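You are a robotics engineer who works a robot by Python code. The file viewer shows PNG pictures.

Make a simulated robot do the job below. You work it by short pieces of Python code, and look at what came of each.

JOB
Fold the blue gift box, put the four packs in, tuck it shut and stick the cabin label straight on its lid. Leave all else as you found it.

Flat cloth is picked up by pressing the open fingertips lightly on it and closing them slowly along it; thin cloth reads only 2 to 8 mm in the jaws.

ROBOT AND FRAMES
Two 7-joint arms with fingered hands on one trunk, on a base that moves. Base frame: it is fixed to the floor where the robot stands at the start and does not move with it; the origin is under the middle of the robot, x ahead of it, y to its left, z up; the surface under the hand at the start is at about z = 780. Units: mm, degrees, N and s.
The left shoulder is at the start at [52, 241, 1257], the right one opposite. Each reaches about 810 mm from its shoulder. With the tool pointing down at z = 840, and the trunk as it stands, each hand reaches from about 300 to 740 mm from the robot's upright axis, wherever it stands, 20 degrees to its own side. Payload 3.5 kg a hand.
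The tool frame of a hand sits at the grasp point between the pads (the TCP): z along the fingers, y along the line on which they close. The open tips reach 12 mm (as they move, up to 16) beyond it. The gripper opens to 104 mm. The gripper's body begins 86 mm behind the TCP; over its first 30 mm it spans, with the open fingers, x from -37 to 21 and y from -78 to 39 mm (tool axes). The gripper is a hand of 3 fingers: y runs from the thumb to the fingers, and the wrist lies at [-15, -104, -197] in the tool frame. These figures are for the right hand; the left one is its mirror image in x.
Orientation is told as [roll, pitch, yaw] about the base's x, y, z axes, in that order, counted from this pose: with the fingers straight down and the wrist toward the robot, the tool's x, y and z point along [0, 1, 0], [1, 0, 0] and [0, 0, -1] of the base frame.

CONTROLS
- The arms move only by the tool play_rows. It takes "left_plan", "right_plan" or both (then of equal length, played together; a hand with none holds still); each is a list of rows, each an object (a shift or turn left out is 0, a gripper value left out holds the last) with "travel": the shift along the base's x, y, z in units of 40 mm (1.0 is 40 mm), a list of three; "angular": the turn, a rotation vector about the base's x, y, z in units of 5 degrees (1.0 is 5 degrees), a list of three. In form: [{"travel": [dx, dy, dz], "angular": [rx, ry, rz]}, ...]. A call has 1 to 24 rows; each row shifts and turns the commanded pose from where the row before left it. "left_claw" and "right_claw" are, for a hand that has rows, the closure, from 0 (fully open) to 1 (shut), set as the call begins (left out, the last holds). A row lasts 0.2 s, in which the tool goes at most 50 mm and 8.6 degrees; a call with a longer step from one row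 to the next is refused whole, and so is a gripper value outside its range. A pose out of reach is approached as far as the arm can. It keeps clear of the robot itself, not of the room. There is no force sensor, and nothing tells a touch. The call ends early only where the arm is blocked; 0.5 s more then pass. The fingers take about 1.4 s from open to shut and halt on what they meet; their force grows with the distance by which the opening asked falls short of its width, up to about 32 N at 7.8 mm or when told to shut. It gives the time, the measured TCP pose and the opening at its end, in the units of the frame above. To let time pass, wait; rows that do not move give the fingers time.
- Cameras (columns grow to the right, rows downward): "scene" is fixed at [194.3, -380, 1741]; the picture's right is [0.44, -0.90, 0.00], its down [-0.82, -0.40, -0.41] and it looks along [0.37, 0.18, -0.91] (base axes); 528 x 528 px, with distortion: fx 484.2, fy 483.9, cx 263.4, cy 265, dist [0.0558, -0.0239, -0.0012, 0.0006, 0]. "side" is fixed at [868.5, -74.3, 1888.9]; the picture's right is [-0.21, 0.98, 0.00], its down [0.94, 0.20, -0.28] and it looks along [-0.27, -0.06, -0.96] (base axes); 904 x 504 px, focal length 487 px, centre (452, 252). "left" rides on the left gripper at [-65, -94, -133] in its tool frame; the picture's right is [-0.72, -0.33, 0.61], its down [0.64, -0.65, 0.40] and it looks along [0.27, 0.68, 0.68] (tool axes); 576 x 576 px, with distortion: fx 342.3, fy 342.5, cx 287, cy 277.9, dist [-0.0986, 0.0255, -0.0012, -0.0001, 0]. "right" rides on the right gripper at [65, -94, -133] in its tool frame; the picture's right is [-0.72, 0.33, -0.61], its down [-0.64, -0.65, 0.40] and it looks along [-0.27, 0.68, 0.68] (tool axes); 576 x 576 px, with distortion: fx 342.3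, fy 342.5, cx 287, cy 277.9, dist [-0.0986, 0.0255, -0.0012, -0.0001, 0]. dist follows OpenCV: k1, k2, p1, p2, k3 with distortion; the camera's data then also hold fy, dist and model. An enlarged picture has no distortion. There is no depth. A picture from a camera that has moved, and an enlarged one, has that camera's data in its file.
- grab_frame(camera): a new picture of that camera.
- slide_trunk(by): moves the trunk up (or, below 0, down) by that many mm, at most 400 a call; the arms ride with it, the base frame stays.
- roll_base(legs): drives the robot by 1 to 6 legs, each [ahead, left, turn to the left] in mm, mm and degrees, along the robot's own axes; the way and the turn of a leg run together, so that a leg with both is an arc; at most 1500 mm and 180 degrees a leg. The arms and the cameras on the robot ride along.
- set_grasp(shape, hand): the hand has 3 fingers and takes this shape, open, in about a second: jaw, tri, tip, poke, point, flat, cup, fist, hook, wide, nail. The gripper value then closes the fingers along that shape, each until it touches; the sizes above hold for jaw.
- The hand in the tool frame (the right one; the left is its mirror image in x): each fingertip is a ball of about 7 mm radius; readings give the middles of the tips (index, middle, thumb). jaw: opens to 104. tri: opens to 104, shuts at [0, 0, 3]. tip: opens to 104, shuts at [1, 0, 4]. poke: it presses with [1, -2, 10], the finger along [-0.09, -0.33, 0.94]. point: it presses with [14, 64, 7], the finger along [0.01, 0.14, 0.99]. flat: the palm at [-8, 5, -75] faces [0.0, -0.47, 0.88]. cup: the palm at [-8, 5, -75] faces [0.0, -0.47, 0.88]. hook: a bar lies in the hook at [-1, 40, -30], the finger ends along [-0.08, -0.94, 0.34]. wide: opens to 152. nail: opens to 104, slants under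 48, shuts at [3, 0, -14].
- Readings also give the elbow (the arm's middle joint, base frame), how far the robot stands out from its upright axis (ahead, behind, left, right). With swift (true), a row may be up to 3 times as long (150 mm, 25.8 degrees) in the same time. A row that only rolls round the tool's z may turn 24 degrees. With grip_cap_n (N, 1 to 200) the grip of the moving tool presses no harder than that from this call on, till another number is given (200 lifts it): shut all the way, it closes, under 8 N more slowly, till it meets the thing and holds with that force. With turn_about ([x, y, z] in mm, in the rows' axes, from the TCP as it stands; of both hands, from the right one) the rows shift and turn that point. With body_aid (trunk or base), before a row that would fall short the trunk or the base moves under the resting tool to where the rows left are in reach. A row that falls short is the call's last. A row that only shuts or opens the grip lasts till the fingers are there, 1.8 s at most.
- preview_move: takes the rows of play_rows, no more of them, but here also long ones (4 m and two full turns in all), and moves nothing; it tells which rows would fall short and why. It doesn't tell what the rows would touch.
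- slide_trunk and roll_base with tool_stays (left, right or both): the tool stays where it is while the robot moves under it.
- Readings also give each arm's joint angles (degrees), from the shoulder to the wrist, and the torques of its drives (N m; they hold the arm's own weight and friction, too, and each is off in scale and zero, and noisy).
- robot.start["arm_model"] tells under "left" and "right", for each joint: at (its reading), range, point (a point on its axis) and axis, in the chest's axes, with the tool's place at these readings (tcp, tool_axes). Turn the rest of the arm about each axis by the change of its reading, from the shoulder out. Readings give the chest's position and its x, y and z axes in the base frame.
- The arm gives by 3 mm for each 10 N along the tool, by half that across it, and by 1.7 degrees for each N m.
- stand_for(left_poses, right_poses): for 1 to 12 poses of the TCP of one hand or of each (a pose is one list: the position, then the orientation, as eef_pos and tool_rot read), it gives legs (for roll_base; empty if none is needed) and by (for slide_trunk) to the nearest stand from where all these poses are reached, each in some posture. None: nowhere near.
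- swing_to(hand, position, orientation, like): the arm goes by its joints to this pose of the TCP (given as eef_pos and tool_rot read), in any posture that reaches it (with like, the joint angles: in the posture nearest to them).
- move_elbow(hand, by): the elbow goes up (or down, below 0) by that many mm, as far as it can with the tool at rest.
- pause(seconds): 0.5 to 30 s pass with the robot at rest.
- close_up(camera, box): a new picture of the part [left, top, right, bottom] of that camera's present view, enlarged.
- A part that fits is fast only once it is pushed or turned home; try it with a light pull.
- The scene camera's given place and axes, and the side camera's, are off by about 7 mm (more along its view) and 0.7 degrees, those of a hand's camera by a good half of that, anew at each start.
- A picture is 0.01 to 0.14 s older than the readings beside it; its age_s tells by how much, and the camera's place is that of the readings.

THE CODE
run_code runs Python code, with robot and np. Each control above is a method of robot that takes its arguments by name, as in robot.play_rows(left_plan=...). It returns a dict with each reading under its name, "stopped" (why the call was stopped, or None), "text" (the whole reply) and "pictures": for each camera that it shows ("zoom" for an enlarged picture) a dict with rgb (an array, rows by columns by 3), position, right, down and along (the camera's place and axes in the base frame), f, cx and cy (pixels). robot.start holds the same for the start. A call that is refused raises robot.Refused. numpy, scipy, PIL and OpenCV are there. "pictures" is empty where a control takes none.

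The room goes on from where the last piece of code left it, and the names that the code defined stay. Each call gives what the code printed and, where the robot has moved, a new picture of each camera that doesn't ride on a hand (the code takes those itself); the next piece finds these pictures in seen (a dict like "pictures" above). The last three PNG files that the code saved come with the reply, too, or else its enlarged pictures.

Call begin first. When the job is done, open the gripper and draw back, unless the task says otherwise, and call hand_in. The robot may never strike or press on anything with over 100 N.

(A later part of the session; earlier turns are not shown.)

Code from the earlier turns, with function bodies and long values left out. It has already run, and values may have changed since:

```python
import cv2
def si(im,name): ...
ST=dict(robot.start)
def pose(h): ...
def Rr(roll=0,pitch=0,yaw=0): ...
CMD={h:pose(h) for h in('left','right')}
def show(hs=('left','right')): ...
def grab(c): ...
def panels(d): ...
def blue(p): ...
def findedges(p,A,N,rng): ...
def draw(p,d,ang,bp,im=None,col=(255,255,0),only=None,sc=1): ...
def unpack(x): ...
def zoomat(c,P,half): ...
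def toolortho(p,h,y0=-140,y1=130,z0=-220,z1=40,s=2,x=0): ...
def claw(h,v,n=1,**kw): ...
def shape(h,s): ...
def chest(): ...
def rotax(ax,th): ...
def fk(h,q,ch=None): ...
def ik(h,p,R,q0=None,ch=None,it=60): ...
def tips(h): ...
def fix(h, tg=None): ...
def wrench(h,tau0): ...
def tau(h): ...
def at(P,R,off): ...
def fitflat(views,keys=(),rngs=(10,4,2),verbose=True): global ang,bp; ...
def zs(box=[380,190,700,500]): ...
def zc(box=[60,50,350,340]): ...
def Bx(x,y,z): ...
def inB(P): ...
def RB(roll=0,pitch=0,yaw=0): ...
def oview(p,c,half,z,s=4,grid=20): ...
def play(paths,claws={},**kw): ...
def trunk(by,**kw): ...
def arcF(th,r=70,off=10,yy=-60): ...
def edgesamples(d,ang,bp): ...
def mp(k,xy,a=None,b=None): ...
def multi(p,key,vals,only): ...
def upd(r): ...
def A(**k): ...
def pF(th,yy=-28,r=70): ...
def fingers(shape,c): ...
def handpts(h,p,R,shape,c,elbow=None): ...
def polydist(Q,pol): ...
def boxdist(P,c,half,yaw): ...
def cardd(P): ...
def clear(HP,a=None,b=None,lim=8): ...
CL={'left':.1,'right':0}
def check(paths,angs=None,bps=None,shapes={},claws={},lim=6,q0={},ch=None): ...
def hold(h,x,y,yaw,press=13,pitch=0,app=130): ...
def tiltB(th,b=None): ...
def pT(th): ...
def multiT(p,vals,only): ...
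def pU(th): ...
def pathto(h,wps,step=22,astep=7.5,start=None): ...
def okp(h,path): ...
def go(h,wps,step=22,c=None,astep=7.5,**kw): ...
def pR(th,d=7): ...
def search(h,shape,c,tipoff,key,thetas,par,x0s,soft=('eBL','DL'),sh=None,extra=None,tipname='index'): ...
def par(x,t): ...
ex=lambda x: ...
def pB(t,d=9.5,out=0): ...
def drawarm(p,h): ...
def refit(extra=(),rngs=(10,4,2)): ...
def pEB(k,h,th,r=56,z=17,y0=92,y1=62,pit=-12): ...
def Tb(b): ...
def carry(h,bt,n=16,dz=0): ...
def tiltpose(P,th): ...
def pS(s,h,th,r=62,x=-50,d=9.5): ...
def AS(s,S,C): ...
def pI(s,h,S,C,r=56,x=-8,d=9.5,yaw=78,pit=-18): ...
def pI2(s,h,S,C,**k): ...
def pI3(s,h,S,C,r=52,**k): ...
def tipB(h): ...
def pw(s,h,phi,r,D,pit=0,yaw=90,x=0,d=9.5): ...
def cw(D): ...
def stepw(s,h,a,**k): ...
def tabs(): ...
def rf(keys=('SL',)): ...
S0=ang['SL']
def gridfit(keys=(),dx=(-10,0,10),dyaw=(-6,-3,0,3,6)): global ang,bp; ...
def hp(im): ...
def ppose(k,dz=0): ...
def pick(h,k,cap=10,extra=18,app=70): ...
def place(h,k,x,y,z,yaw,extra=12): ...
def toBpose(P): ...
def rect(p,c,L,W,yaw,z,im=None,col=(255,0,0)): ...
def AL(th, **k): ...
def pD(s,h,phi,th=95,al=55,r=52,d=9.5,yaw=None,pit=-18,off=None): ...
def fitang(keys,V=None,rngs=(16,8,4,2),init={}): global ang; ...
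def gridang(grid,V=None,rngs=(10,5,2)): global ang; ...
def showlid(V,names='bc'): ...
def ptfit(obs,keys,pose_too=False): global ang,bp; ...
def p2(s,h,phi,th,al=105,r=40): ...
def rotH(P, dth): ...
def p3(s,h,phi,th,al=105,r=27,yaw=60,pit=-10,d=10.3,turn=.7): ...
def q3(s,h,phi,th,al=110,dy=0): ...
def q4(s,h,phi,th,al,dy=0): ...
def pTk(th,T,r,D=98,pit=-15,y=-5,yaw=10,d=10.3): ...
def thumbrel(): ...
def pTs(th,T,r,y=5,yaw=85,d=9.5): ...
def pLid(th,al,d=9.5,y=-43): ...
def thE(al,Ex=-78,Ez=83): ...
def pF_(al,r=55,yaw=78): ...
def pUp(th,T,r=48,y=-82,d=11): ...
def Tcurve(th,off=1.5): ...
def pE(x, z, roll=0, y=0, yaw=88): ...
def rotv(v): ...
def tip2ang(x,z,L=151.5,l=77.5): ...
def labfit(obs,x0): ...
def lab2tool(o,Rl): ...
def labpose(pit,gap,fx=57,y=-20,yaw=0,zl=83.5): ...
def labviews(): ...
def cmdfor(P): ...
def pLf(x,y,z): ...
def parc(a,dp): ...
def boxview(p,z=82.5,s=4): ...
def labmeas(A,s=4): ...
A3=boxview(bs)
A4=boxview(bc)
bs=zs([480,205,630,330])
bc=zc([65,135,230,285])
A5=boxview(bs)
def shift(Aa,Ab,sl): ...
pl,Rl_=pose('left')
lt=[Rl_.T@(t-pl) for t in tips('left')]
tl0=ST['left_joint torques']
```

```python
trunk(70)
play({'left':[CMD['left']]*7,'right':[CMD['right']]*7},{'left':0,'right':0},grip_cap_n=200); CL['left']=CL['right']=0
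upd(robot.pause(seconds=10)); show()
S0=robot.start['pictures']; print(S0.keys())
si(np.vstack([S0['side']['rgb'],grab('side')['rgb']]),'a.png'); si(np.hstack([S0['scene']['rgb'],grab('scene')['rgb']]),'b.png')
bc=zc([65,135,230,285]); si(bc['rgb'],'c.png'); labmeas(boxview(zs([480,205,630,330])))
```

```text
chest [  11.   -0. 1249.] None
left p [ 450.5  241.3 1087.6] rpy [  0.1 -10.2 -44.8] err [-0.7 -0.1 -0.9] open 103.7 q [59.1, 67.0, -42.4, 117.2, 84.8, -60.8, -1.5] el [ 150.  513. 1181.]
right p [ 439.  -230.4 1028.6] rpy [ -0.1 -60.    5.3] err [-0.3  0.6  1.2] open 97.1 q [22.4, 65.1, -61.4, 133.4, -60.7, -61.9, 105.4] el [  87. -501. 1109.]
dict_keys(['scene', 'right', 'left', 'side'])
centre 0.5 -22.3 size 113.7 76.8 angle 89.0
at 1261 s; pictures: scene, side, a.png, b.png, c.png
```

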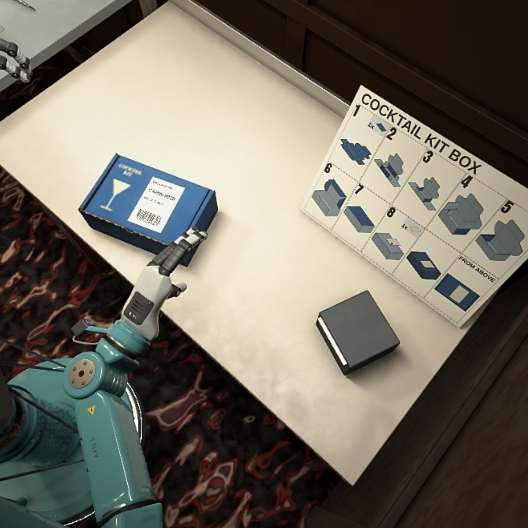

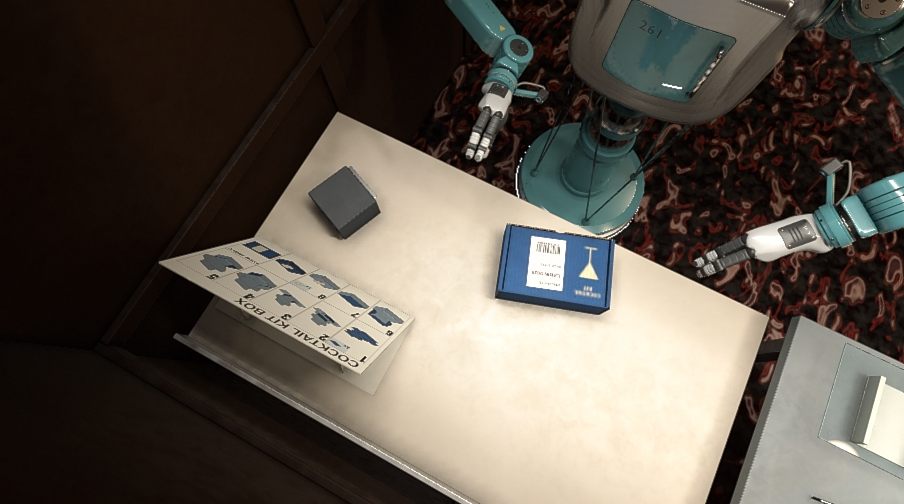

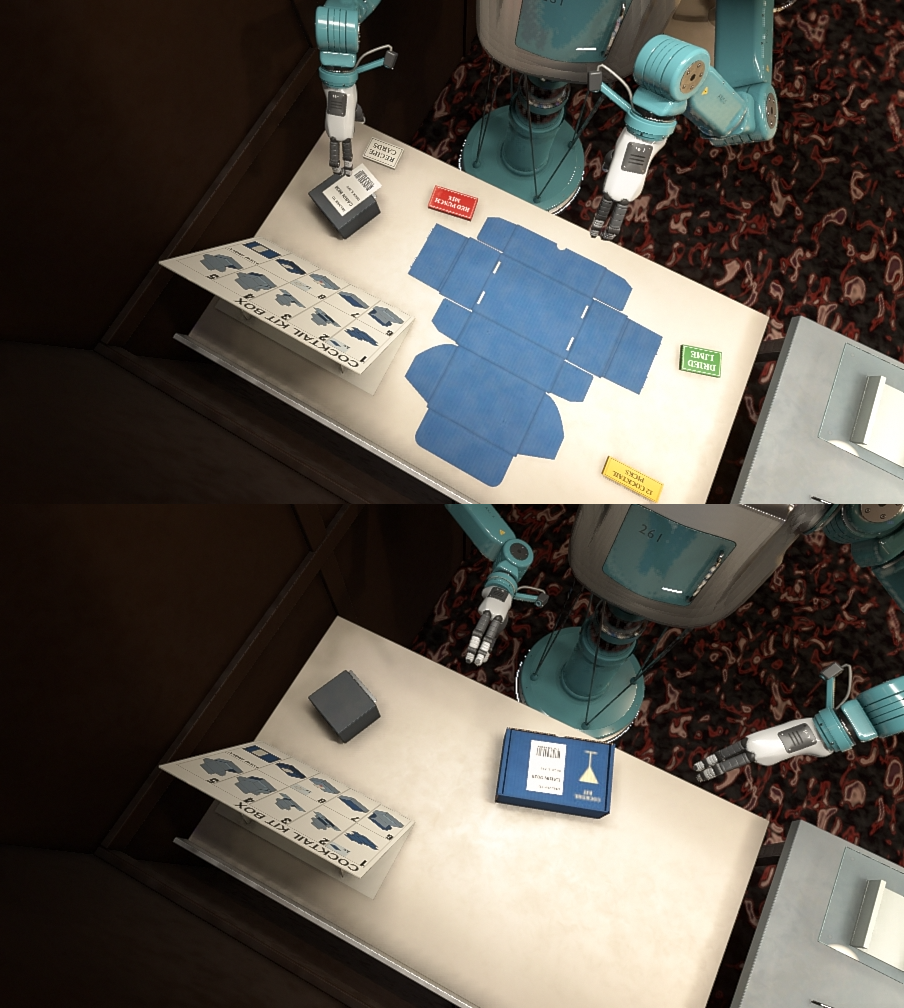

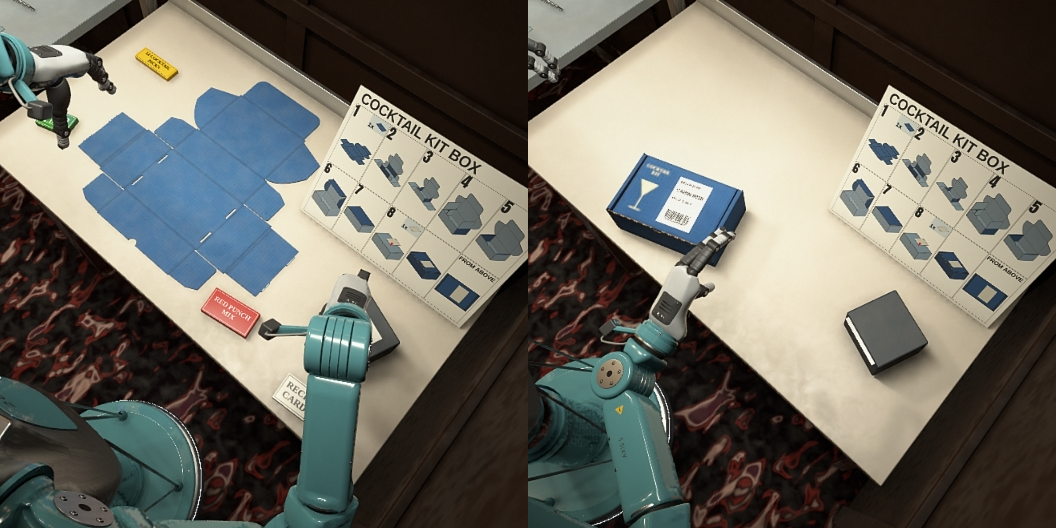

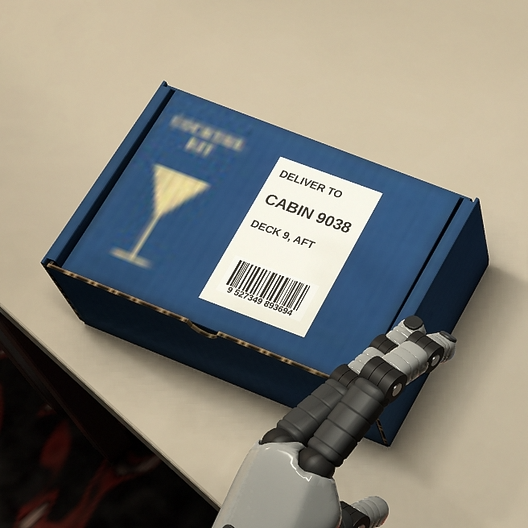

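Request:
hand_in()

```text
Handed in.
```

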